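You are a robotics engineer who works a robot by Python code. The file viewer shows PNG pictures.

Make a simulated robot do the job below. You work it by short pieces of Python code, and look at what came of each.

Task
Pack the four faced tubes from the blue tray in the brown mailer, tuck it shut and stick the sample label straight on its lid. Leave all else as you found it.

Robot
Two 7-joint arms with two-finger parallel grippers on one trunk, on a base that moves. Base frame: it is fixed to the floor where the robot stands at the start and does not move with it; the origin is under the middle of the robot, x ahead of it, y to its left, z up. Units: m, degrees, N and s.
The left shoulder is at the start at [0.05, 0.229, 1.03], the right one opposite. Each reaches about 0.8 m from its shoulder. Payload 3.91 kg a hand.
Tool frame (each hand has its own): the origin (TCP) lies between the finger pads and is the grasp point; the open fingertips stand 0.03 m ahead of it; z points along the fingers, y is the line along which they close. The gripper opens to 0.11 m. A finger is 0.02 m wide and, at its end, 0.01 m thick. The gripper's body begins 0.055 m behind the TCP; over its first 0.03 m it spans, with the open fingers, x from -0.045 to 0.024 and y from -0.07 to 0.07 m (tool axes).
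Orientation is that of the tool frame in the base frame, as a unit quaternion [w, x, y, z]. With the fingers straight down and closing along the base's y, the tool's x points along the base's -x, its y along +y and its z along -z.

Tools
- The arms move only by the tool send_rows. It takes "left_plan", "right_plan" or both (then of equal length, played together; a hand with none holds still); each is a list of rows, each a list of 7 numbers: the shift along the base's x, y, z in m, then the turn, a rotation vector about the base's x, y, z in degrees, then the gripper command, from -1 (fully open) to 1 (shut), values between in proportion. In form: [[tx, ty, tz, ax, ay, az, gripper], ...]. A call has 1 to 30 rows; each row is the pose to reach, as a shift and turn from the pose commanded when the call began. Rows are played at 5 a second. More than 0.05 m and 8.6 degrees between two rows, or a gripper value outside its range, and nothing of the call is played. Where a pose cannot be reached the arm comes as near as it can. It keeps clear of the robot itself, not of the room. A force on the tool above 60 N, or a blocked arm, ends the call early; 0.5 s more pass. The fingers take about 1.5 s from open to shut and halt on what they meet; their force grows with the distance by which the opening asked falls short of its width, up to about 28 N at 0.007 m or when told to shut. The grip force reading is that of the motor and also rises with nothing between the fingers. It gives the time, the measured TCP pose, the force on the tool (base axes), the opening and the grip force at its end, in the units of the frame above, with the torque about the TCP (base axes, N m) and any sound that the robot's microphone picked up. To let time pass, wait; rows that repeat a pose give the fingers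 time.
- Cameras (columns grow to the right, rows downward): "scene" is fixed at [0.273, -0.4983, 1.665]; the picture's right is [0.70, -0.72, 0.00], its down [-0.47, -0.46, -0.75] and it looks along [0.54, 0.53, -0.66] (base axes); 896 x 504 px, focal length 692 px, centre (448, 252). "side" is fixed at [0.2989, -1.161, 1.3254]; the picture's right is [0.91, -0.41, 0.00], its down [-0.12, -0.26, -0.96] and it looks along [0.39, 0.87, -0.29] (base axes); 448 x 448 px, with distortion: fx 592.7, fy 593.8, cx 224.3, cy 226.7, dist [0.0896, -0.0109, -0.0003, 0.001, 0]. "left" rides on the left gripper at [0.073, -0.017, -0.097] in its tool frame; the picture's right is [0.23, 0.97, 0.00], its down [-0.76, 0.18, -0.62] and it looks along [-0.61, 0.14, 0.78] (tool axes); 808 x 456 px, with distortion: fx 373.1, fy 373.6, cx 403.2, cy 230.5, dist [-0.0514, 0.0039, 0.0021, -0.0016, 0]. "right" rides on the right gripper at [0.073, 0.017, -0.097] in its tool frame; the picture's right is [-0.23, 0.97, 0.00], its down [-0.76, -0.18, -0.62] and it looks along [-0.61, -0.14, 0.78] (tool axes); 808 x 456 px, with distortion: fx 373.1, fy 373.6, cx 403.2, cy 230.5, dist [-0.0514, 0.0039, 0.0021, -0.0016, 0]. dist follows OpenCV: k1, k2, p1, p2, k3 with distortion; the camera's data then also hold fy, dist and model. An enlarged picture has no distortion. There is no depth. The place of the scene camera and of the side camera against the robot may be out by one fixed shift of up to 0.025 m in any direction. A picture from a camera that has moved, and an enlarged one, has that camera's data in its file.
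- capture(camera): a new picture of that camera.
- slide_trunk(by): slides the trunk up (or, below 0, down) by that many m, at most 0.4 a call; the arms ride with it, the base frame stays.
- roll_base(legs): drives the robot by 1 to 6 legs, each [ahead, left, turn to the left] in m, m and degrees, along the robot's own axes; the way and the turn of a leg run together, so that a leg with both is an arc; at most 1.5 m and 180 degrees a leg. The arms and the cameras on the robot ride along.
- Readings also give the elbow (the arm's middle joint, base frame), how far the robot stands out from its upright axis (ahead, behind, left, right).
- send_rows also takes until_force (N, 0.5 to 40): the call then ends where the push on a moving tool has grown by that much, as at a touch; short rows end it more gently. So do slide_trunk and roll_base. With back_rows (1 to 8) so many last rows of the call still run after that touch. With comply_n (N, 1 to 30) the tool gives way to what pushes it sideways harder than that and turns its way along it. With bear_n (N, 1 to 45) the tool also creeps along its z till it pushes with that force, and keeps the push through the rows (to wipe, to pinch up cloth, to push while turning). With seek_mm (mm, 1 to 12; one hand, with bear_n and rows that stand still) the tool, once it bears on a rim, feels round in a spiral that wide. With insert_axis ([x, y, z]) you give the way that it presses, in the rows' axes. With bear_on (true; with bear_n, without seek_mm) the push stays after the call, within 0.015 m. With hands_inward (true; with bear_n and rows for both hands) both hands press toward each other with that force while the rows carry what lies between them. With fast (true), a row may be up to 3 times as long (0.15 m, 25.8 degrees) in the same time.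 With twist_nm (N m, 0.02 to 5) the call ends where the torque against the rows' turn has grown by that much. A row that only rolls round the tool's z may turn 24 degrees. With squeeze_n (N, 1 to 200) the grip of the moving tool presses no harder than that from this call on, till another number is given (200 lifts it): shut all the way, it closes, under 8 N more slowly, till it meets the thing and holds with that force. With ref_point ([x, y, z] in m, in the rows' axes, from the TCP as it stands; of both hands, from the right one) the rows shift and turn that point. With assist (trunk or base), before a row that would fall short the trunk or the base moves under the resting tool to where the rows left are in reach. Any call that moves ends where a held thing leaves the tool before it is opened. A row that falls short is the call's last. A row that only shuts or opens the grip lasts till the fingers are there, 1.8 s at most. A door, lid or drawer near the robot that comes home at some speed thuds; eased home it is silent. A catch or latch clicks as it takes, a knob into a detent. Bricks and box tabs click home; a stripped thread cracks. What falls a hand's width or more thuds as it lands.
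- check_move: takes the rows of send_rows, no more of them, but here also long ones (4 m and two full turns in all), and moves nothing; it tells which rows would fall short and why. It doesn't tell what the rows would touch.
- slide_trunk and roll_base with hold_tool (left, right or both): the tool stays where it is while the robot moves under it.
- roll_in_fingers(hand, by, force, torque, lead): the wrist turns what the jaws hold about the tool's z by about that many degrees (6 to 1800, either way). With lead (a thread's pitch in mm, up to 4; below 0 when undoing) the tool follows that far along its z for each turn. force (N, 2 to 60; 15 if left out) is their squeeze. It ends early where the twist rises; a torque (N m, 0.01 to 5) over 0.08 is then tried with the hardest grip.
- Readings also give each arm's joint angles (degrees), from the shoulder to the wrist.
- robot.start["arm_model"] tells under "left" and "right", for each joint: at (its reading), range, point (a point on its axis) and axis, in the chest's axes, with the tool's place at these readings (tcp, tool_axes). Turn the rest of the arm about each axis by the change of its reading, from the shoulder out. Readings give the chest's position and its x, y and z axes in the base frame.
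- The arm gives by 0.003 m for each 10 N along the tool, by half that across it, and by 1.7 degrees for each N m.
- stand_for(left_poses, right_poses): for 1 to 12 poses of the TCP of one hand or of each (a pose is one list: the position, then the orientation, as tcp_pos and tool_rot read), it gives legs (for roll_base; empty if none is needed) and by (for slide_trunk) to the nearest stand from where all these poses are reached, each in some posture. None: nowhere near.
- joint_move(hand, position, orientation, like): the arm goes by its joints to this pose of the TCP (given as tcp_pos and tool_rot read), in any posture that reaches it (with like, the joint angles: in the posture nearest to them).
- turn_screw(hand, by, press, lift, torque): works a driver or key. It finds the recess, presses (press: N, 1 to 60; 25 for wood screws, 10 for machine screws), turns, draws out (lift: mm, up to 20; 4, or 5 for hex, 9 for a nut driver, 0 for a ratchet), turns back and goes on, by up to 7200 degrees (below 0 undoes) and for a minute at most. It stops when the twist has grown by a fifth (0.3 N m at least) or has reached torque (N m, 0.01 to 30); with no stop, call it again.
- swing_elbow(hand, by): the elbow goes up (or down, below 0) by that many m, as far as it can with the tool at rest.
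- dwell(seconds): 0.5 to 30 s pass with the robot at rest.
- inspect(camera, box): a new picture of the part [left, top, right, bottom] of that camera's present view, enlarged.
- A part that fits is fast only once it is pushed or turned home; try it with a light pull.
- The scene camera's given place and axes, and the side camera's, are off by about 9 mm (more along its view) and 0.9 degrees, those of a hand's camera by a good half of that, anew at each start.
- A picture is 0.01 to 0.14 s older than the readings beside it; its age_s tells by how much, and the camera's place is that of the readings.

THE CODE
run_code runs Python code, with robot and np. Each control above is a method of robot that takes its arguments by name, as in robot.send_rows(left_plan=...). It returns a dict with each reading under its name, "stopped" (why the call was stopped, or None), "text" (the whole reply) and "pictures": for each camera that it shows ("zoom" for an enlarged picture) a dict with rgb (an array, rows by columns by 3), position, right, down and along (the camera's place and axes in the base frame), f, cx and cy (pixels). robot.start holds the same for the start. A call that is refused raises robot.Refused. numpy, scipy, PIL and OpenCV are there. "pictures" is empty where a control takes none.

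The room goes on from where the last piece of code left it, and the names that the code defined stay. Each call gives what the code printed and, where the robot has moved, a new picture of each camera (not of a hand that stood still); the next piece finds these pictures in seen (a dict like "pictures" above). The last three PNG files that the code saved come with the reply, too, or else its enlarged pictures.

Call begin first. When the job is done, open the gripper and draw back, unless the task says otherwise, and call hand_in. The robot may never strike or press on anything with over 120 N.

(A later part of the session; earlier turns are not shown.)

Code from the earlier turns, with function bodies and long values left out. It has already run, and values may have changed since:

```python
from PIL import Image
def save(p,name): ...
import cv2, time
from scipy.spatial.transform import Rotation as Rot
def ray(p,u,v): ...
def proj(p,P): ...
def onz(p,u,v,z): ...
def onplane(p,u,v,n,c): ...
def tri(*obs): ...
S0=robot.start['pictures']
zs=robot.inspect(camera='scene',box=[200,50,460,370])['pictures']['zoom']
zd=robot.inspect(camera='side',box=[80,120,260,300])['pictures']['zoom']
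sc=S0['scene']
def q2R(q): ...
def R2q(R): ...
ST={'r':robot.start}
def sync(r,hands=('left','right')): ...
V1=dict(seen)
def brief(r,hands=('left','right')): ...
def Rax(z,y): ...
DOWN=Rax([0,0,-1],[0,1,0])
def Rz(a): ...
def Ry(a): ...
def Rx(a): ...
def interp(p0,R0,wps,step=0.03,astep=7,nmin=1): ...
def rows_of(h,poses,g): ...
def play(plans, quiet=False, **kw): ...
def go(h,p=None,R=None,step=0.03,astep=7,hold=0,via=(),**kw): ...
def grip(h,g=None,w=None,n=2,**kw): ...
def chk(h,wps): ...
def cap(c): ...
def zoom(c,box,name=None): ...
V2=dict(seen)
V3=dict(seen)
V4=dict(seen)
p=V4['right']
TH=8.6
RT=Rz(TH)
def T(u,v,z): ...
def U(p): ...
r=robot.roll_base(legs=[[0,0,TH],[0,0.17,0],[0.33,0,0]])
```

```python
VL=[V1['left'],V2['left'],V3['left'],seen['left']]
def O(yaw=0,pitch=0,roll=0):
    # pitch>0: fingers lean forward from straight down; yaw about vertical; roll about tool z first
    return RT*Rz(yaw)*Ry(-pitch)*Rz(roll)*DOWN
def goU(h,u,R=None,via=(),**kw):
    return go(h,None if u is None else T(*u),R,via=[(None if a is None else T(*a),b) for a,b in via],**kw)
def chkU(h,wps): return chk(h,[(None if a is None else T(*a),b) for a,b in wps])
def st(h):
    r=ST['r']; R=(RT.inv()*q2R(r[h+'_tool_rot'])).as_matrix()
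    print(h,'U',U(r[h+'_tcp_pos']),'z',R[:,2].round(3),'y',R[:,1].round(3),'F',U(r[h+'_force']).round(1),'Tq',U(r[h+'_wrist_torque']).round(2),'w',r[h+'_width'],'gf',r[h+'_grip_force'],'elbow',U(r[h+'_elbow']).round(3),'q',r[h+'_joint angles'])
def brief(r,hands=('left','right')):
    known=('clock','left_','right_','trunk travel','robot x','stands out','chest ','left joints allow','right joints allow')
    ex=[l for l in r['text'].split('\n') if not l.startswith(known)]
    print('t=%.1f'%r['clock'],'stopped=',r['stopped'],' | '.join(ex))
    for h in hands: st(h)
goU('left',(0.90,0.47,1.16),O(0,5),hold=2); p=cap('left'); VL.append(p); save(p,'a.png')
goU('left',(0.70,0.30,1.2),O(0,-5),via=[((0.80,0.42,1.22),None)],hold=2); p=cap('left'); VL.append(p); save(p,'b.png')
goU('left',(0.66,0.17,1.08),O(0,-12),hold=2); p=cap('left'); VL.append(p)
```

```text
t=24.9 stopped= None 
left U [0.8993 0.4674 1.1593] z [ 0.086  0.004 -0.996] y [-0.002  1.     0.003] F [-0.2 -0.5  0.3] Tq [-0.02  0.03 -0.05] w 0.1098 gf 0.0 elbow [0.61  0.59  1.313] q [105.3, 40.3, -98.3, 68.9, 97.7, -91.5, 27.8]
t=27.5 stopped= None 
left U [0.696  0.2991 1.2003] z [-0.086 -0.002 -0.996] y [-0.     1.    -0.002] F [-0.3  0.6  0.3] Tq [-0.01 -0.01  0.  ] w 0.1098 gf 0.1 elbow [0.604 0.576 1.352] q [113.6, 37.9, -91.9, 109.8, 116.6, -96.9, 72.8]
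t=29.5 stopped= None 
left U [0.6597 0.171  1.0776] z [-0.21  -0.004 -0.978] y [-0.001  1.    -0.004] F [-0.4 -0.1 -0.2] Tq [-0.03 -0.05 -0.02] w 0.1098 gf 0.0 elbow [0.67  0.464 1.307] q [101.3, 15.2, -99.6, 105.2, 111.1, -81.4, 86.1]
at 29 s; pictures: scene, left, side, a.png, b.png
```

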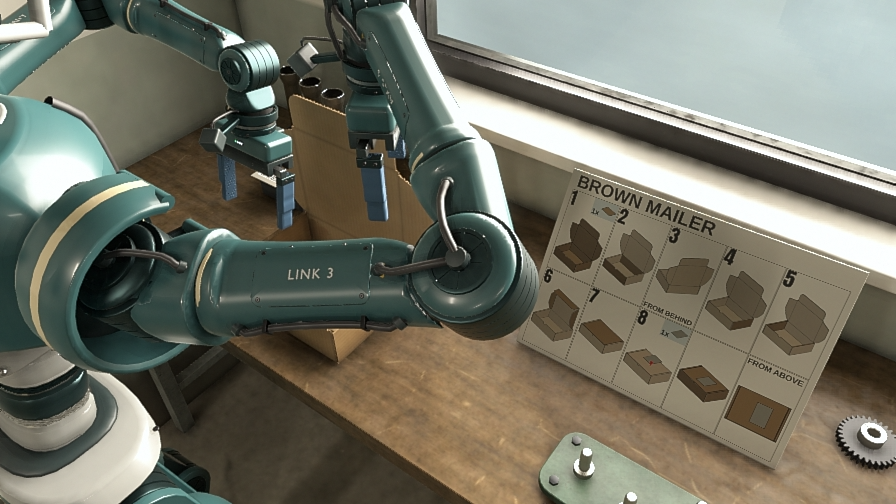

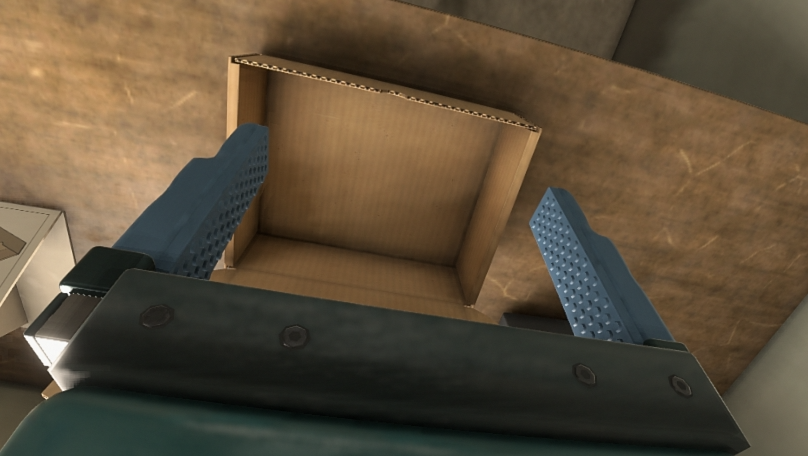

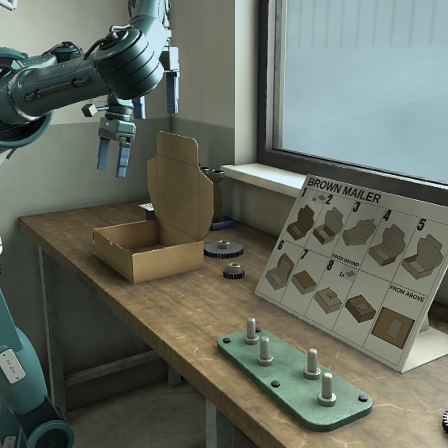

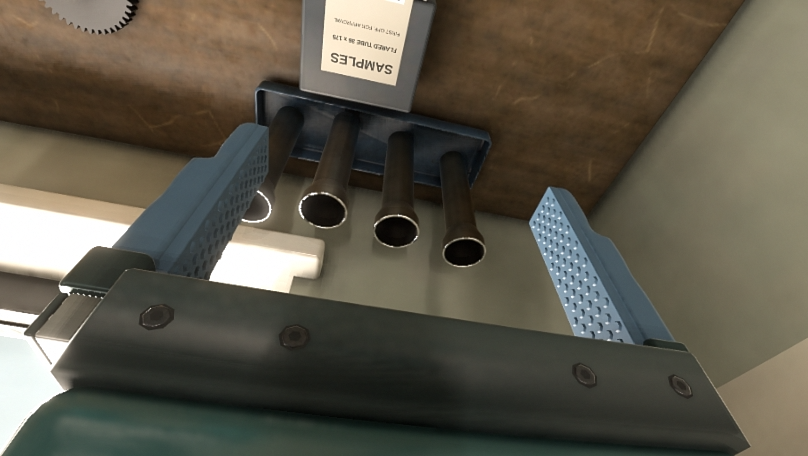

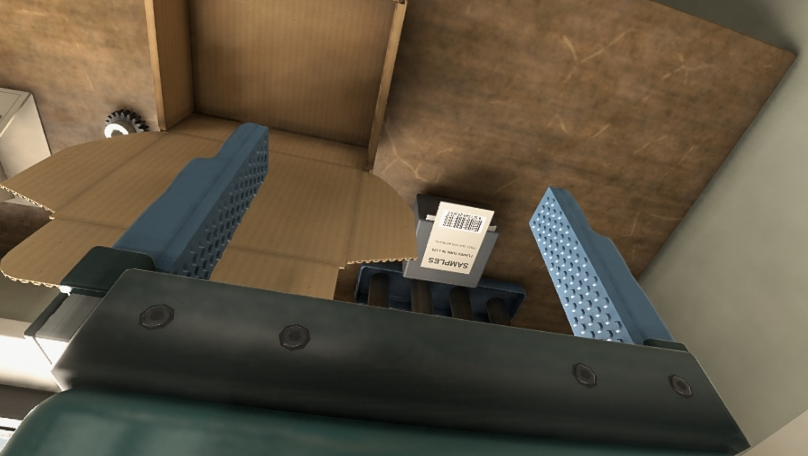

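```python
zb1=zoom('left',[210,30,560,320],'c.png')
for i,(u,R) in enumerate([((0.70,0.42,1.10),O(-80,-10)),((0.72,0.50,1.05),O(-40,0)),((0.70,0.36,1.10),O(60,-10)),((0.72,0.40,1.10),O(100,-10)),((0.72,0.52,1.00),O(0,-5))]):
    goU('left',u,R,hold=2); p=cap('left'); VL.append(p)
    if i==0: save(p,'a.png')
    if i==3: save(p,'b.png')
```

```text
t=32.4 stopped= None 
left U [0.7009 0.4177 1.1021] z [-0.026  0.17  -0.985] y [0.985 0.175 0.004] F [-0.6  0.3 -0.2] Tq [ 0.01 -0.01  0.  ] w 0.1098 gf 0.0 elbow [0.559 0.648 1.294] q [103.9, 55.3, -98.8, 120.7, 95.2, -97.9, -15.8]
t=34.0 stopped= None 
left U [0.7201 0.5002 1.048 ] z [ 0.001  0.002 -1.   ] y [0.643 0.766 0.002] F [-0.2  0.3 -0.1] Tq [ 0.    0.   -0.01] w 0.1098 gf 0.1 elbow [0.488 0.69  1.264] q [100.2, 70.9, -103.6, 114.8, 91.4, -85.1, 2.9]
t=37.5 stopped= None 
left U [0.7004 0.3584 1.0986] z [-0.088 -0.153 -0.984] y [-0.868  0.497 -0.   ] F [ 0.4  0.  -0.3] Tq [-0.01 -0.02 -0.02] w 0.1098 gf 0.0 elbow [0.562 0.646 1.293] q [105.0, 54.3, -100.3, 117.9, 107.3, -82.3, 121.7]
t=39.2 stopped= None 
left U [0.7189 0.4006 1.0974] z [ 0.033 -0.171 -0.985] y [-0.984 -0.177 -0.003] F [-0.3  0.9 -0.8] Tq [ 0.01 -0.02 -0.02] w 0.1098 gf 0.1 elbow [0.524 0.667 1.291] q [107.3, 62.0, -102.9, 118.7, 102.3, -79.1, 155.0]
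t=42.8 stopped= None 
left U [0.7209 0.5181 0.9979] z [-0.09  -0.001 -0.996] y [ 0.008  1.    -0.002] F [-0.4  0.1 -0.3] Tq [-0.02  0.01  0.02] w 0.1098 gf 0.0 elbow [0.497 0.688 1.254] q [97.4, 69.2, -109.4, 108.5, 91.9, -81.4, 37.8]
at 43 s; pictures: scene, left, side, c.png, a.png, b.png
```

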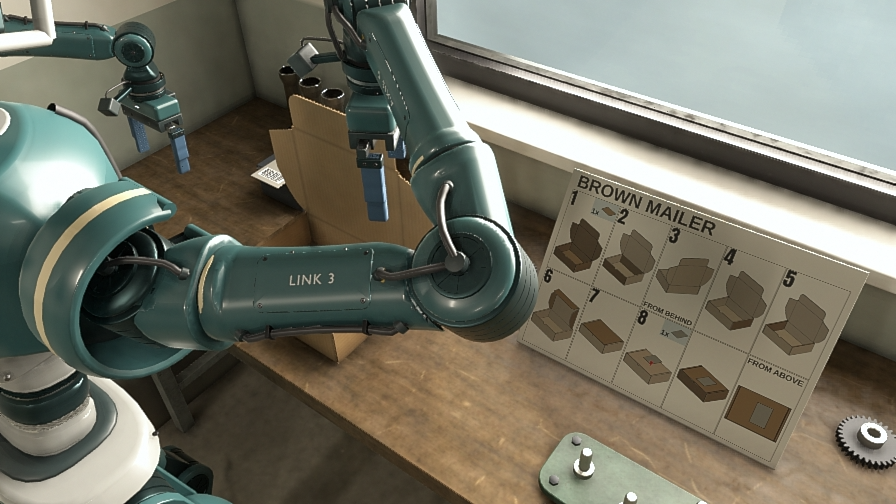

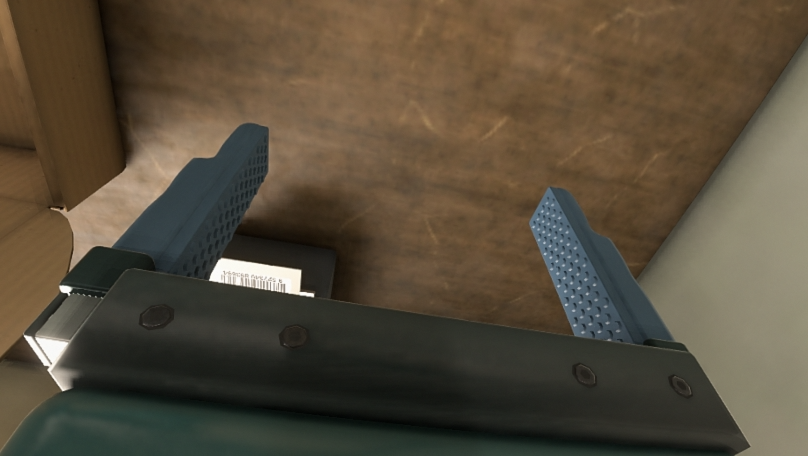

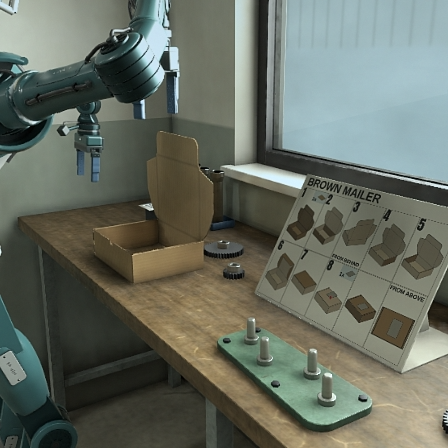

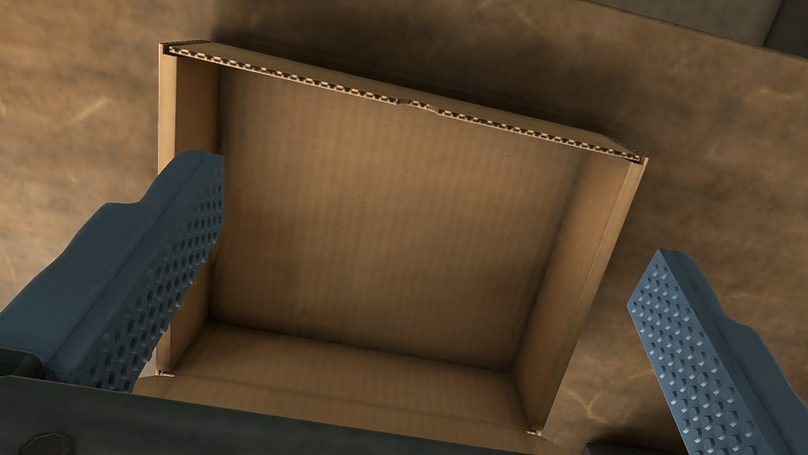

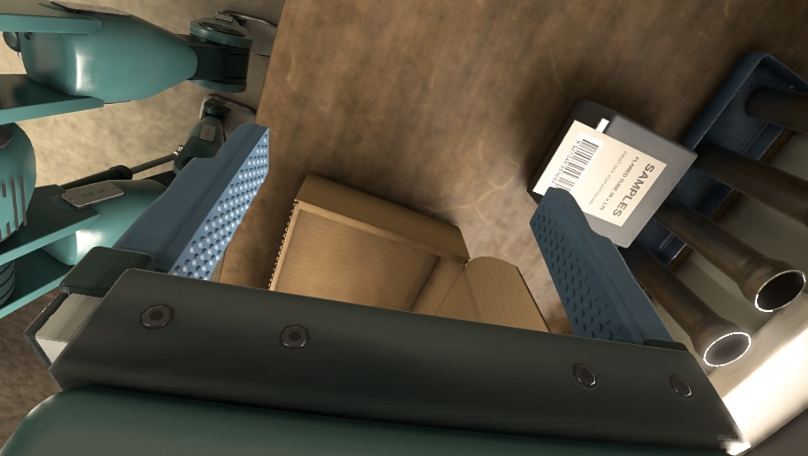

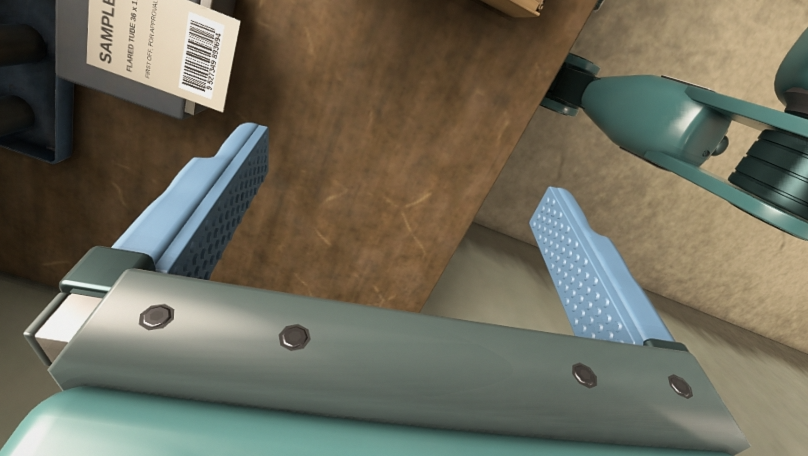

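```python
from scipy.optimize import least_squares
def fix(p,c):
    q=dict(p); M=np.stack([p['right'],p['down'],p['along']],1)
    M=Rot.from_matrix(M).as_matrix()
    q['position']=np.array(p['position'])+M@c[:3]
    M2=M@Rot.from_rotvec(c[3:6]).as_matrix()
    q['right'],q['down'],q['along']=M2.T
    return q
def gmask(hand):
    m=np.full((456,808),255,np.uint8)
    poly=np.array([(0,330),(50,275),(85,238),(110,238),(180,150),(240,112),(278,118),(278,185),(222,275),(560,322),(520,220),(545,178),(575,185),(620,238),(680,330),(700,340),(760,456),(0,456)],np.int32)
    if hand=='right': poly[:,0]=820-poly[:,0]
    cv2.fillPoly(m,[poly],0); return m
def ortho(p,z,ur,vr,res=0.001,mask=None):
    us=np.arange(ur[1],ur[0],-res); vs=np.arange(vr[1],vr[0],-res)
    UU,VV=np.meshgrid(us,vs,indexing='ij')
    P=RT.apply(np.stack([UU.ravel(),VV.ravel(),np.full(UU.size,z)],1))-p['position']
    Z=P@p['along']; x=P@p['right']/Z; y=P@p['down']/Z
    ok=(Z>0.01)&(x*x+y*y<2.2)
    if p.get('dist') is not None:
        k1,k2,p1,p2,k3=p['dist']; r2=x*x+y*y; k=1+k1*r2+k2*r2*r2
        x,y=x*k+2*p1*x*y+p2*(r2+2*x*x), y*k+p1*(r2+2*y*y)+2*p2*x*y
    mx=np.where(ok,x*p['f']+p['cx'],-9).reshape(UU.shape).astype(np.float32); my=np.where(ok,y*p.get('fy',p['f'])+p['cy'],-9).reshape(UU.shape).astype(np.float32)
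    im=cv2.remap(p['rgb'],mx,my,cv2.INTER_CUBIC)
    m=cv2.remap(np.full(p['rgb'].shape[:2],255,np.uint8) if mask is None else mask,mx,my,cv2.INTER_NEAREST)
    return im,m
def matches(views,masks,ur,vr,free,z=0.795,W=22,S=22):
    res=0.001; os_=[]
    for p,mk in zip(views,masks):
        im,m=ortho(p,z,ur,vr,res,mk); g=np.log(cv2.cvtColor(im,cv2.COLOR_RGB2GRAY).astype(np.float32)+10)
        g=cv2.GaussianBlur(g,(0,0),1.2)-cv2.GaussianBlur(g,(0,0),6)
        os_.append((g,cv2.erode(m,np.ones((2*W+15,2*W+15),np.uint8))))
    out=[]
    H,Wd=os_[0][0].shape
    for i in range(len(views)):
      for j in range(i+1,len(views)):
        for a in range(W+S,H-W-S,30):
          for b in range(W+S,Wd-W-S,30):
            u=ur[1]-a*res; v=vr[1]-b*res
            if not free(u,v) or not(os_[i][1][a,b] and os_[j][1][a,b]): continue
            c=cv2.matchTemplate(os_[j][0][a-W-S:a+W+S+1,b-W-S:b+W+S+1],os_[i][0][a-W:a+W+1,b-W:b+W+1],cv2.TM_CCOEFF_NORMED)
            _,mx,_,(x,y)=cv2.minMaxLoc(c)
            if mx<0.7 or min(x,y)==0 or max(x,y)==2*S: continue
            dx=0.5*(c[y,x-1]-c[y,x+1])/(c[y,x-1]-2*c[y,x]+c[y,x+1]); dy=0.5*(c[y-1,x]-c[y+1,x])/(c[y-1,x]-2*c[y,x]+c[y+1,x])
            out.append((i,j,proj(views[i],T(u,v,z))[0],proj(views[j],T(u-(y+dy-S)*res,v-(x+dx-S)*res,z))[0]))
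    return out
def nrm(p,uv):
    o,d=ray(p,*uv); M=np.stack([p['right'],p['down'],p['along']],1); return np.linalg.solve(M,d)
free=lambda u,v: 0.6<u and ((0.34<v<0.79 and u<0.85) or (0.53<v<0.79 and u<1.02) or (-0.15<v<0.0 and u<0.8))
t0=time.time()
ML=matches(VL,[gmask('left')]*len(VL),(0.55,1.1),(-0.2,0.85),free); print(len(ML),time.time()-t0)
def solve(views,M,ci,x0,fixed={}):
    I=np.array([m[0] for m in M]);J=np.array([m[1] for m in M])
    A=np.array([nrm(views[m[0]],m[2]) for m in M]);B=np.array([nrm(views[m[1]],m[3]) for m in M])
    def f(x):
        q=[fix(p,x[:6] if k==0 else fixed[k]) for p,k in zip(views,ci)]
        Ms=np.array([np.stack([p['right'],p['down'],p['along']],1) for p in q]); Os=np.array([p['position'] for p in q])
        def hit(I,A):
            d=np.einsum('nij,nj->ni',Ms[I],A); return Os[I]+d*((x[6]-Os[I][:,2])/d[:,2])[:,None]
        return np.concatenate([((hit(I,A)-hit(J,B))[:,:2]*1000).ravel(),x[:3]/0.004,x[3:6]/0.01])
    s=least_squares(f,x0,loss='soft_l1',f_scale=0.7,x_scale=0.001)
    print('before',np.median(np.abs(f(x0))),'after',np.median(np.abs(s.fun)),s.x,np.sqrt(np.diag(np.linalg.inv(s.jac.T@s.jac)))); return s.x
xL=solve(VL,ML,[0]*len(VL),np.array([0,0,0,0,0,0,0.795]))
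from collections import Counter
print(Counter([m[0] for m in ML]+[m[1] for m in ML]))
```

```text
2197 4.823703289031982
before 1.656411171137906 after 0.6202481361470835 [-0.001  -0.0004 -0.0013 -0.0055 -0.0064 -0.0011  0.799 ] [0.0001 0.0001 0.0002 0.0002 0.0002 0.0002 0.0002]
Counter({2: 598, 0: 570, 5: 497, 3: 488, 9: 374, 10: 359, 8: 332, 11: 293, 6: 291, 7: 276, 1: 183, 4: 133})
at 43 s; pictures: none, as the robot has not moved
```

```python
CAL={'left':xL[:6],'right':np.zeros(6)}
FL_=[fix(p,CAL['left']) for p in VL]
def triU(*obs):
    X,e=tri(*obs); return U(X),e
F=FL_
print('t1',triU((F[1],311,187),(F[7],727,349)))
print('t2',triU((F[1],360,194),(F[4],323,210),(F[7],779,291)))
print('t3',triU((F[1],407,206),(F[4],396,231)))
print('t4',triU((F[1],454,219),(F[4],464,252)))
for uv in [(323,210),(396,231),(464,252),(299,208),(347,214)]: print(U(onz(F[4],*uv,0.977)))
print('label near R',triU((F[1],366,16),(F[3],297,126),(F[5],440,202),(F[0],399,271)))
print('label near L',triU((F[1],431,31),(F[3],352,136),(F[5],494,211),(F[7],576,121),(F[10],223,111)))
print('label far R',triU((F[1],358,92),(F[3],293,195),(F[5],421,267),(F[4],321,69),(F[7],619,229)))
print('label far L',triU((F[1],411,104),(F[3],342,203),(F[5],470,275),(F[4],396,85),(F[7],667,165),(F[10],88,65)))
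print('box FL top',triU((F[6],542,129),(F[2],339,126),(F[7],294,201)))
print('box FR top',triU((F[6],229,57),(F[2],128,83)))
zf=fix(zb1,CAL['left'])
for n,uv in [('FRo',(159,44)),('FRi',(177,54)),('FLo',(648,159)),('FLi',(630,163)),('BLo',(541,432)),('BLi',(527,430)),('BRo',(157,372)),('BRi',(171,373)),('front out',(300,73)),('front in',(298,81))]: print(n,U(onz(zf,*uv,0.874)))
for n,uv in [('floor BR',(208,321)),('floor BL',(513,371))]: print(n,U(onz(zf,*uv,0.802)))
im,_=ortho(F[6],0.874,(0.6,0.88),(0.0,0.34),0.0004); Image.fromarray(im).save('a.png')
im,_=ortho(F[4],0.977,(1.0,1.2),(0.25,0.65),0.0004); Image.fromarray(im).save('b.png')
```

```text
t1 (array([1.066 , 0.3486, 0.9819]), [0.0006, 0.0006])
t2 (array([1.0678, 0.4186, 0.9763]), [0.001, 0.0005, 0.0006])
t3 (array([1.0826, 0.4939, 0.9719]), [0.0002, 0.0002])
t4 (array([1.0978, 0.5743, 0.9695]), [0.0004, 0.0004])
[1.0676 0.4182 0.977 ]
[1.0777 0.4932 0.977 ]
[1.0902 0.5705 0.977 ]
[1.0707 0.3951 0.977 ]
[1.067  0.4417 0.977 ]
label near R (array([0.8611, 0.3896, 0.8712]), [0.0005, 0.0006, 0.0007, 0.0002])
label near L (array([0.8572, 0.4648, 0.8749]), [0.0008, 0.0009, 0.0003, 0.0019, 0.001])
label far R (array([0.9714, 0.3905, 0.8763]), [0.002, 0.0014, 0.0011, 0.0013, 0.0028])
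label far L (array([0.9693, 0.4667, 0.8775]), [0.0008, 0.0008, 0.0013, 0.0017, 0.0008, 0.0014])
box FL top (array([0.6431, 0.2925, 0.8782]), [0.0002, 0.0007, 0.0006])
box FR top (array([0.6433, 0.037 , 0.8768]), [0.0006, 0.0006])
FRo [0.6431 0.0352 0.874 ]
FRi [0.6457 0.0438 0.874 ]
FLo [0.6437 0.2945 0.874 ]
FLi [0.6479 0.2855 0.874 ]
BLo [0.8356 0.2934 0.874 ]
BLi [0.8358 0.2832 0.874 ]
BRo [0.8361 0.036  0.874 ]
BRi [0.8352 0.0445 0.874 ]
front out [0.6413 0.1036 0.874 ]
front in [0.6452 0.103  0.874 ]
floor BR [0.8349 0.0459 0.802 ]
floor BL [0.8328 0.2847 0.802 ]
at 43 s; pictures: a.png, b.png
```

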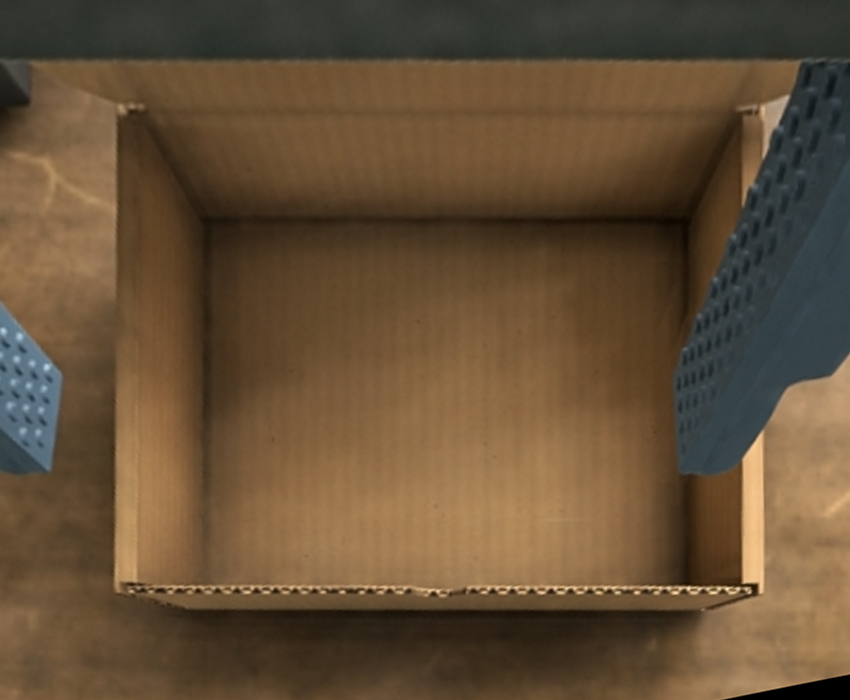

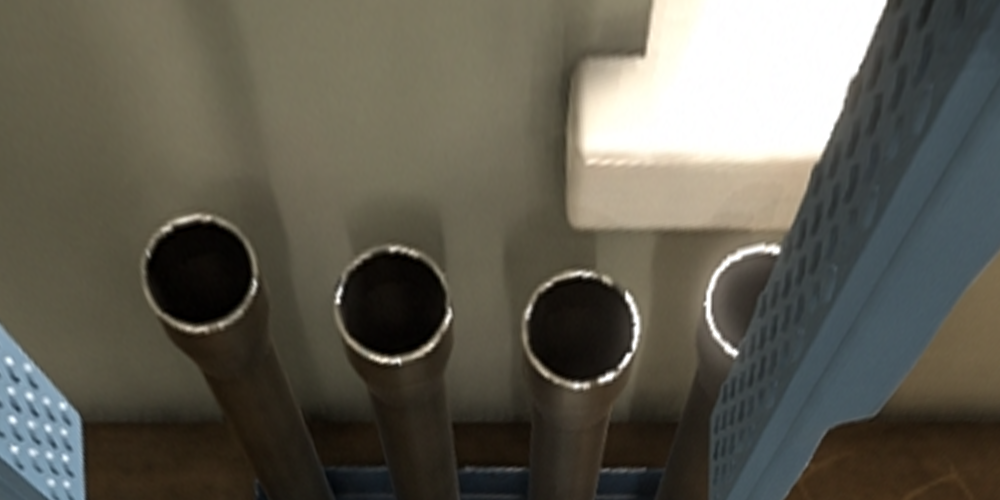

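```python
print('sill',triU((F[4],324,241),(F[1],359,205)),triU((F[4],321,255),(F[1],357,215)))
print('tray',triU((F[4],491,134),(F[1],486,121)),triU((F[4],259,83),(F[1],310,81)))
print('disp back',triU((F[4],409,112),(F[1],421,119),(F[7],697,155)))
goU('left',(0.74,0.50,1.17),O(0,20))
r=robot.slide_trunk(by=-0.09); sync(r); brief(r); print(r['chest position'])
for s in (1,-1):
    chkU('left',[((0.85,0.52,1.08),O(0,40,s*90)),((0.92,0.58,1.0),O(-5,78,s*180)),((1.075,0.57,0.923),O(-5,78,s*180))])
```

```text
sill (array([1.136 , 0.4209, 0.9531]), [0.0003, 0.0003]) (array([1.1429, 0.4207, 0.9688]), [0.0002, 0.0002])
tray (array([1.038 , 0.6085, 0.7992]), [0.0001, 0.0001]) (array([1.0386, 0.3057, 0.7987]), [0.0018, 0.0018])
disp back (array([1.0008, 0.4876, 0.8683]), [0.0006, 0.0009, 0.0003])
t=44.4 stopped= None 
left U [0.7427 0.4983 1.1694] z [ 0.342  0.    -0.94 ] y [-0.002  1.    -0.   ] F [-0.1 -0.7  1.2] Tq [-0.01 -0.03 -0.01] w 0.1098 gf 0.2 elbow [0.459 0.699 1.28 ] q [110.6, 75.3, -93.0, 120.8, 89.0, -87.7, 45.2]
t=46.1 stopped= None 
left U [0.7437 0.4994 1.0805] z [ 0.342  0.    -0.94 ] y [-0.  1. -0.] F [1.3 0.2 0.5] Tq [-0.01  0.03  0.  ] w 0.1098 gf 0.1 elbow [0.459 0.695 1.199] q [114.6, 75.2, -97.6, 120.7, 89.6, -86.7, 45.2]
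right U [ 0.6514 -0.1041  1.1525] z [ 0.002  0.006 -1.   ] y [0.865 0.501 0.005] F [ 0.2  0.1 -0.2] Tq [-0.   -0.02 -0.02] w 0.1098 gf 0.1 elbow [ 0.493 -0.333  1.225] q [117.4, 67.3, -83.1, 120.8, -63.2, 111.0, -60.6]
[0.2919, 0.2195, 1.1601]
every row is in reach
every row is in reach
at 46 s; pictures: scene, right, left, side
```

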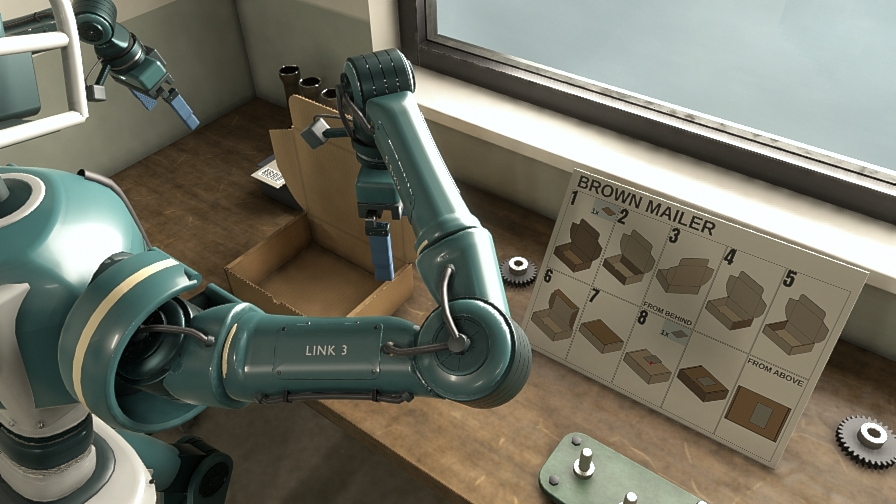

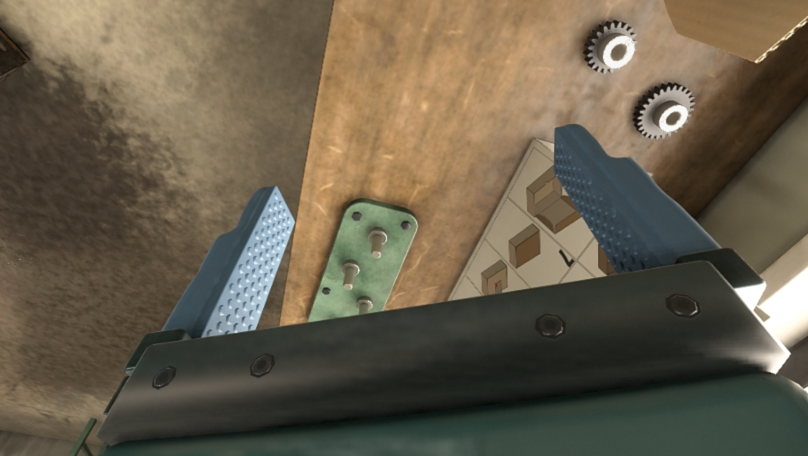

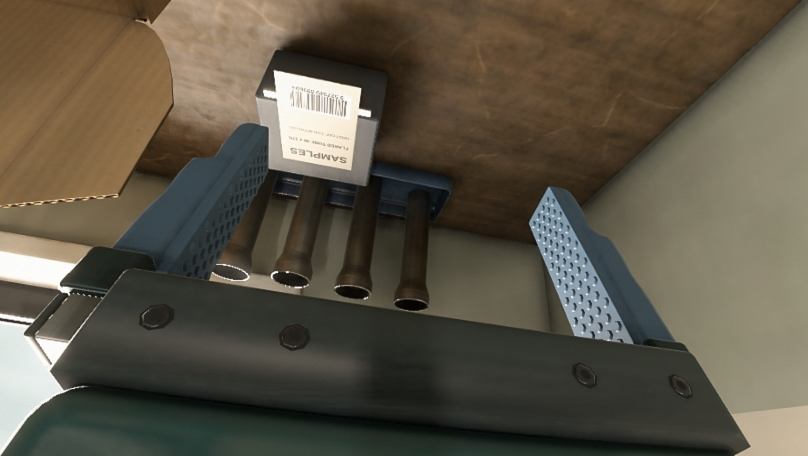

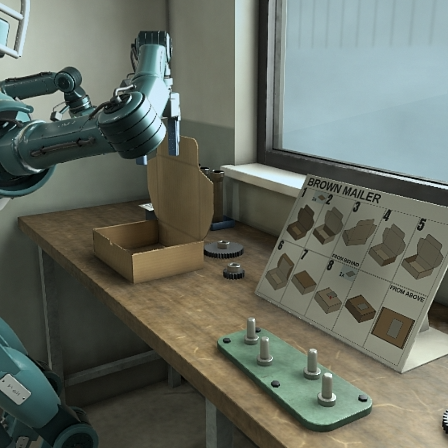

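```python
VL.append(seen['left']); 
VR=[V1['right'],seen['right']]
for i,(u,R) in enumerate([((0.66,-0.10,1.08),O(0,-15)),((0.66,-0.16,1.05),O(60,-10)),((0.68,-0.02,1.08),O(-90,-10)),((0.70,-0.08,1.10),O(-150,-10)),((0.66,-0.06,1.05),O(-40,-15)),((0.66,0.05,1.12),O(10,-12))]):
    goU('right',u,R,hold=2,quiet=True); p=cap('right'); VR.append(p)
    if i==3: save(p,'a.png')
st('right')
free2=lambda u,v: 0.6<u and (-0.25<v<-0.01 and u<0.82)
views=VR+[VL[0],VL[2],VL[6]]; ci=[0]*len(VR)+[1]*3
MR=matches(views,[gmask('right')]*len(VR)+[gmask('left')]*3,(0.55,0.9),(-0.32,0.05),free2,z=0.799); print(len(MR))
xR=solve(views,MR,ci,np.array([0,0,0,0,0,0,0.799]),{1:CAL['left']})
print(Counter([m[0] for m in MR]+[m[1] for m in MR]))
```

```text
off target right 0.0166 13.6
right U [0.6601 0.0504 1.1194] z [-0.206 -0.037 -0.978] y [-0.178  0.984  0.001] F [ 0.6 -0.6  0.1] Tq [0.03 0.01 0.  ] w 0.1098 gf 0.0 elbow [ 0.619 -0.222  1.243] q [109.3, 37.1, -84.0, 111.6, -57.3, 104.7, -110.1]
1420
before 1.8745128336918464 after 0.712186782632851 [-0.0045  0.0001 -0.0043 -0.0005  0.0039  0.0002  0.7984] [0.0002 0.0002 0.0002 0.0003 0.0004 0.0004 0.0001]
Counter({2: 343, 4: 318, 3: 299, 6: 286, 8: 275, 7: 262, 5: 252, 0: 227, 1: 224, 9: 197, 10: 157})
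at 63 s; pictures: scene, right, side, a.png
```

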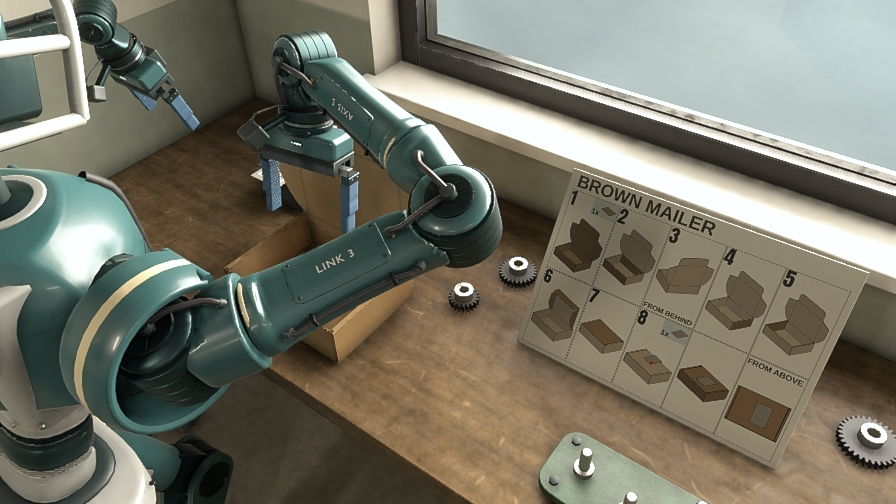

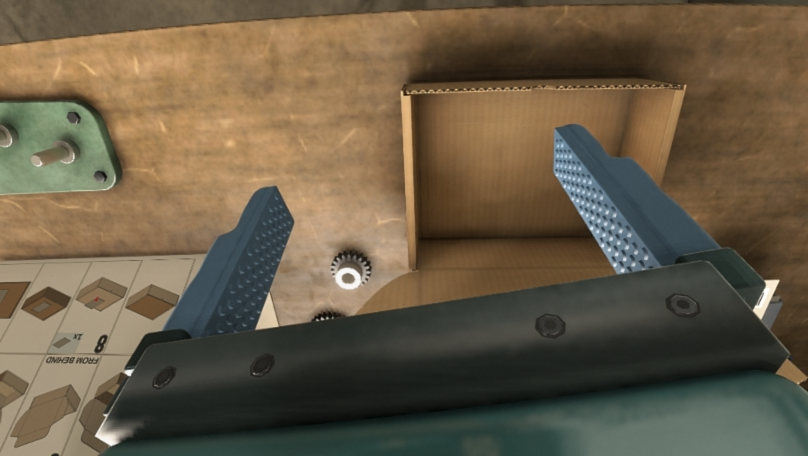

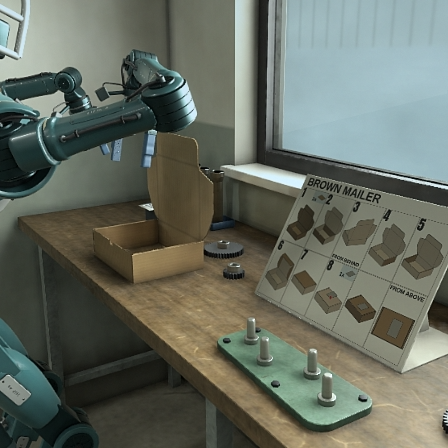

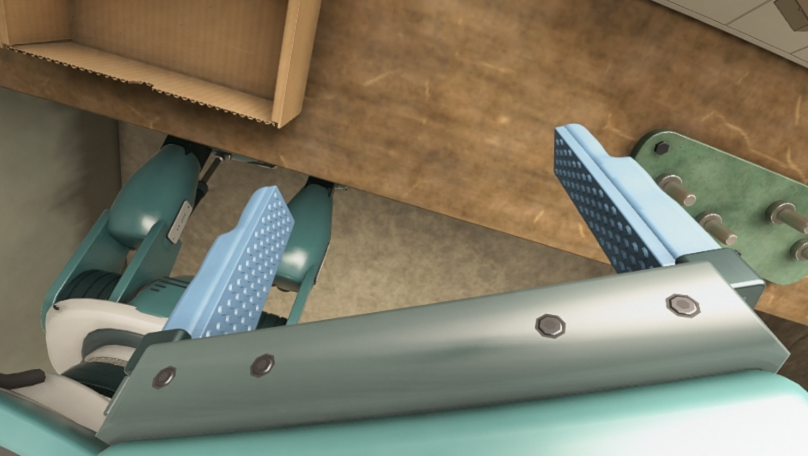

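```python
CAL['right']=xR[:6]
pts=[((0.641,0.036,0.799),(461,490),(134,407)),((0.642,0.036,0.877),(453,446),(131,335)),((0.642,0.294,0.877),(284,344),(33,271)),((0.837,0.036,0.877),(576,337),(306,301)),((0.837,0.036,0.799),(579,385),(306,370)),((0.857,0.465,0.875),(324,198),(145,211)),((1.069,0.349,0.978),(498,82),(341,128))]
ex=[((1.0675,0.418,0.978),(333,94)),((1.077,0.493,0.978),(310,82)),((1.089,0.570,0.978),(289,70)),((0.569,0.825,0.799),(41,216))]
def fitcam(obs):
    f=lambda c: np.concatenate([(proj(fix(p,c),T(*X))[0]-np.array(uv))/p['f']*1000 for p,X,uv in obs]+[c[:3]/0.015,c[3:]/0.02])
    s=least_squares(f,np.zeros(6),x_scale=0.01,loss='soft_l1'); print(s.x,s.fun.round(1)); return s.x
CAL['scene']=fitcam([(zs,X,a) for X,a,b in pts]+[(sc,X,a) for X,a in ex])
CAL['side']=fitcam([(zd,X,b) for X,a,b in pts]+[(S0['side'],(0.569,0.825,0.799),(18,217))])
A=fix(zs,CAL['scene']);B=fix(zd,CAL['side'])
for n,a,b in [('lid top L',(388,124),(190,88)),('lid top R',(554,191),(298,118)),('flapR',(608,237),(331,157)),('flapL',(353,125),(167,100)),('tuckL',(390,71),(198,27))]: print(n,triU((A,*a),(B,*b)))
chkU('right',[((0.55,-0.25,1.1),O(0,0)),((0.44,-0.35,1.0),O(0,0)),((0.42,-0.30,0.66),O(0,0))])
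```

```text
[ 0.0099 -0.0138 -0.0396 -0.0234 -0.0276  0.0134] [ 1.7  4.9  0.1 -0.3 -1.1  0.1 -1.1 -1.5  0.1 -0.4  1.4  0.3 -4.9  1.   0.1 -0.5  0.8 -0.   0.5  0.3 -0.6 -0.5  0.7 -0.9 -2.6 -1.2 -1.4  0.7]
[ 0.0005 -0.0067 -0.0255  0.0031 -0.007   0.0058] [-0.3  2.2 -0.5 -0.6  0.2 -0.7  0.1 -1.1  1.   0.6  1.6  0.8 -2.5  0.  -0.2 -0.2  0.  -0.4 -1.7  0.2 -0.4  0.3]
lid top L (array([0.8365, 0.2828, 1.0612]), [0.0014, 0.0014])
lid top R (array([0.8414, 0.0515, 1.0625]), [0.0009, 0.0009])
flapR (array([ 0.8387, -0.0164,  1.0356]), [0.0015, 0.0015])
flapL (array([0.8361, 0.3442, 1.0385]), [0.0013, 0.0013])
tuckL (array([0.8398, 0.2647, 1.1307]), [0.0008, 0.0008])
right hand would fall short: row 2, 3 (row 2: joint 6, 7 at its end (1 is at the shoulder); short by 0.082 m and 0.0 degrees; another posture of the arm reaches the last pose; with assist the robot looks for a place from which the rows are in reach)
at 63 s; pictures: scene, side
```

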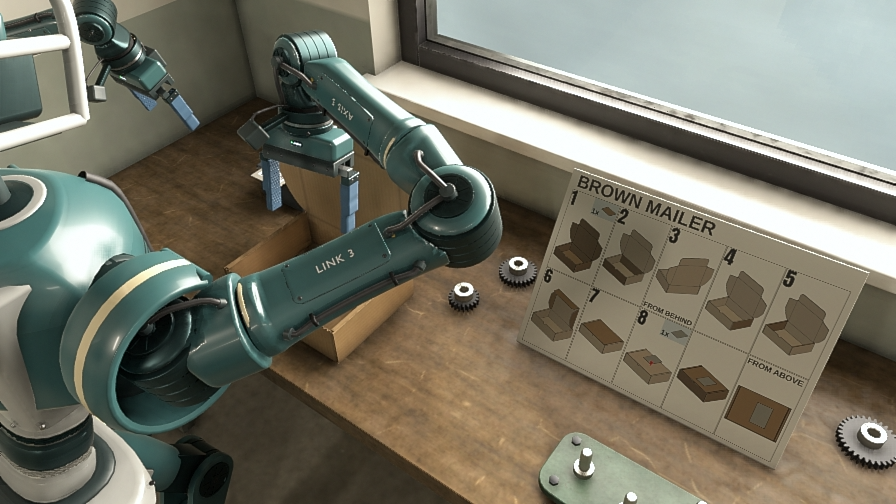

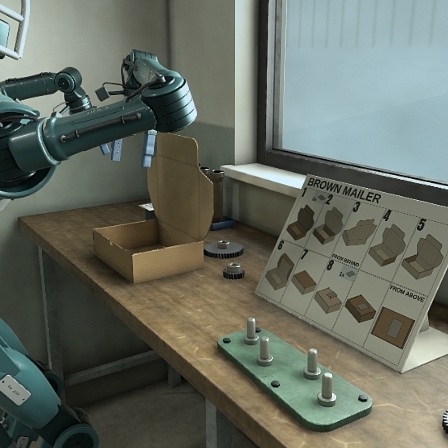

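```python
goU('right',(0.42,-0.30,0.66),O(0,0),via=[((0.55,-0.25,1.1),O(0,0)),((0.44,-0.35,1.0),O(0,0))],step=0.04)
goU('left',(0.96,0.575,0.99),O(-5,78,180),via=[((0.85,0.54,1.08),O(0,40,90))],hold=2)
```

```text
off target right 0.391 0.2
t=66.5 stopped= None right hand out of reach, approached as far as the arm can: row 12 (row 12: joint 6, 7 at its end (1 is at the shoulder); short by 0.009 m and 0.0 degrees)
right U [ 0.4905 -0.3048  1.0446] z [ 0.002 -0.    -1.   ] y [-0.002  1.    -0.   ] F [-0.5 -0.  -0.3] Tq [-0.02  0.03 -0.01] w 0.1098 gf 0.0 elbow [ 0.219 -0.32   1.108] q [109.1, 125.6, -82.2, 131.8, -82.5, 114.7, -172.7]
t=73.4 stopped= None 
left U [0.9601 0.5766 0.9888] z [ 0.975 -0.081 -0.205] y [-0.083 -0.997  0.   ] F [ 0.5 -0.4  0.1] Tq [-0.03 -0.02  0.  ] w 0.1098 gf 0.0 elbow [0.486 0.587 0.932] q [23.7, 36.3, -2.5, 88.8, 43.6, -33.2, 173.6]
at 73 s; pictures: scene, right, left, side
```

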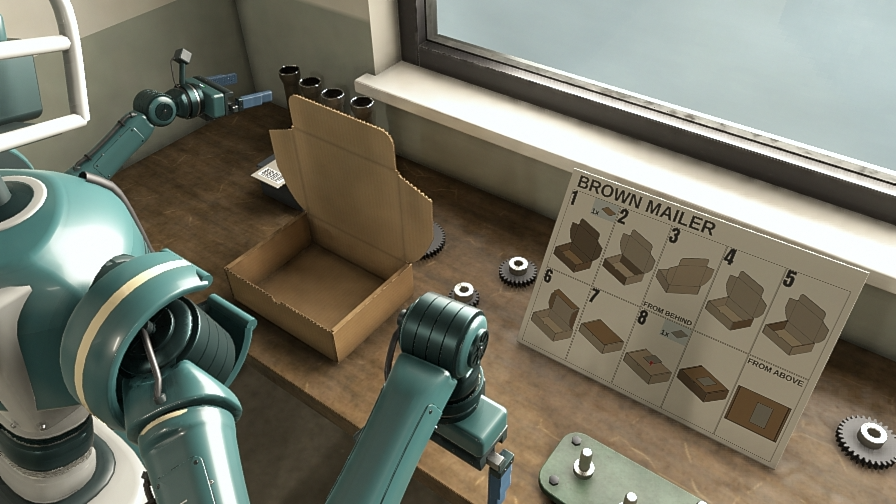

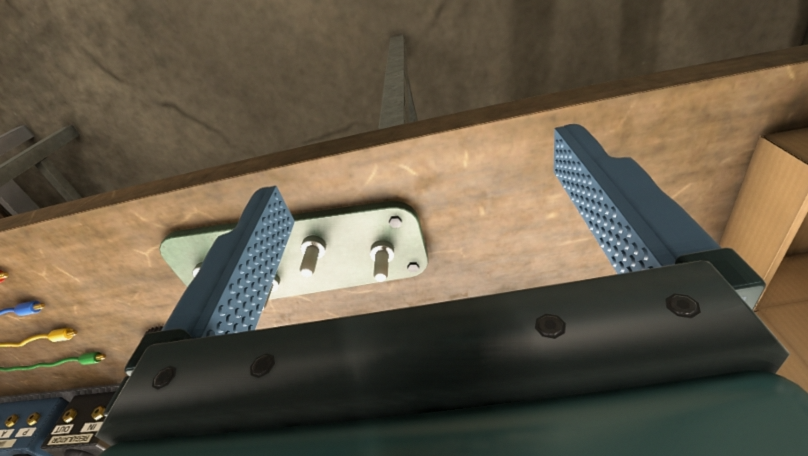

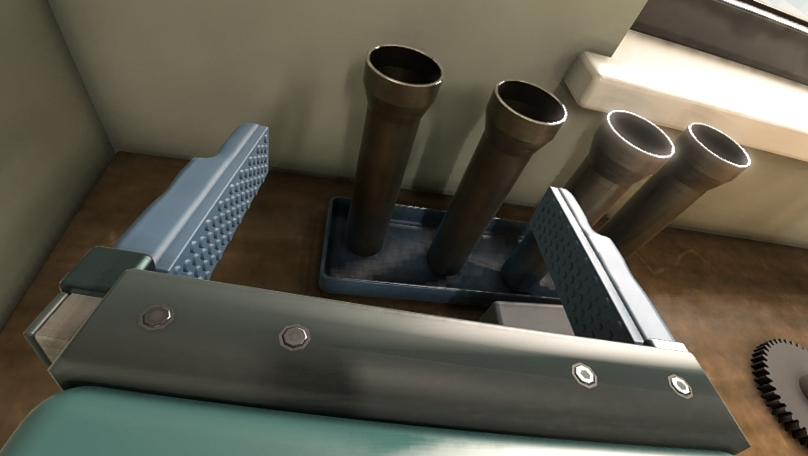

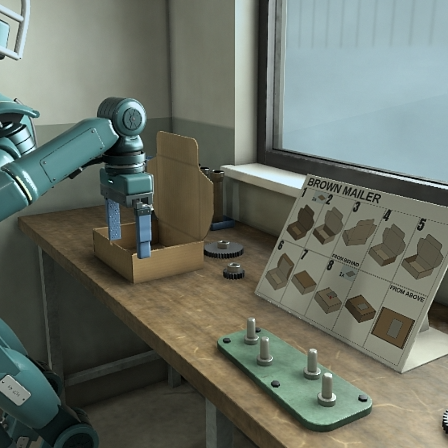

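```python
def S(c): return fix(seen[c],CAL[c])
def C(c): return fix(cap(c),CAL[c])
def Z(c,box,name=None): return fix(zoom(c,box,name),CAL[c])
p=S('left'); P5=p
for n,uv,uv2,k in [('t4',(404,66),(464,252),4),('t3',(531,103),(396,231),4),('t2',(640,134),(323,210),4),('t1',(719,146),(727,349),7)]:
    print(n,U(onz(p,*uv,0.977)),triU((p,*uv),(F[k],*uv2)))
chkU('left',[((0.85,0.54,1.1),O(0,40,90)),((0.80,0.52,1.1),O(0,30,0)),((0.85,0.54,1.1),O(0,40,-90)),((0.96,0.575,1.0),O(-5,78,-180)),((1.075,0.57,0.923),O(-5,78,180))])
```

```text
t4 [1.0917 0.5704 0.977 ] (array([1.0899, 0.5705, 0.9776]), [0.0003, 0.0003])
t3 [1.0788 0.4915 0.977 ] (array([1.0764, 0.4929, 0.9784]), [0.0001, 0.0001])
t2 [1.0699 0.4158 0.977 ] (array([1.0667, 0.4185, 0.9784]), [0.0004, 0.0004])
t1 [1.0779 0.3427 0.977 ] (array([1.0748, 0.3464, 0.978 ]), [0.0006, 0.0006])
left hand would fall short: row 3, 4 (row 3: joint 2, 7 at its end (1 is at the shoulder); short by 0.008 m and 42.0 degrees; another posture of the arm reaches the last pose; with assist the robot looks for a place from which the rows are in reach)
at 73 s; pictures: scene, side
```

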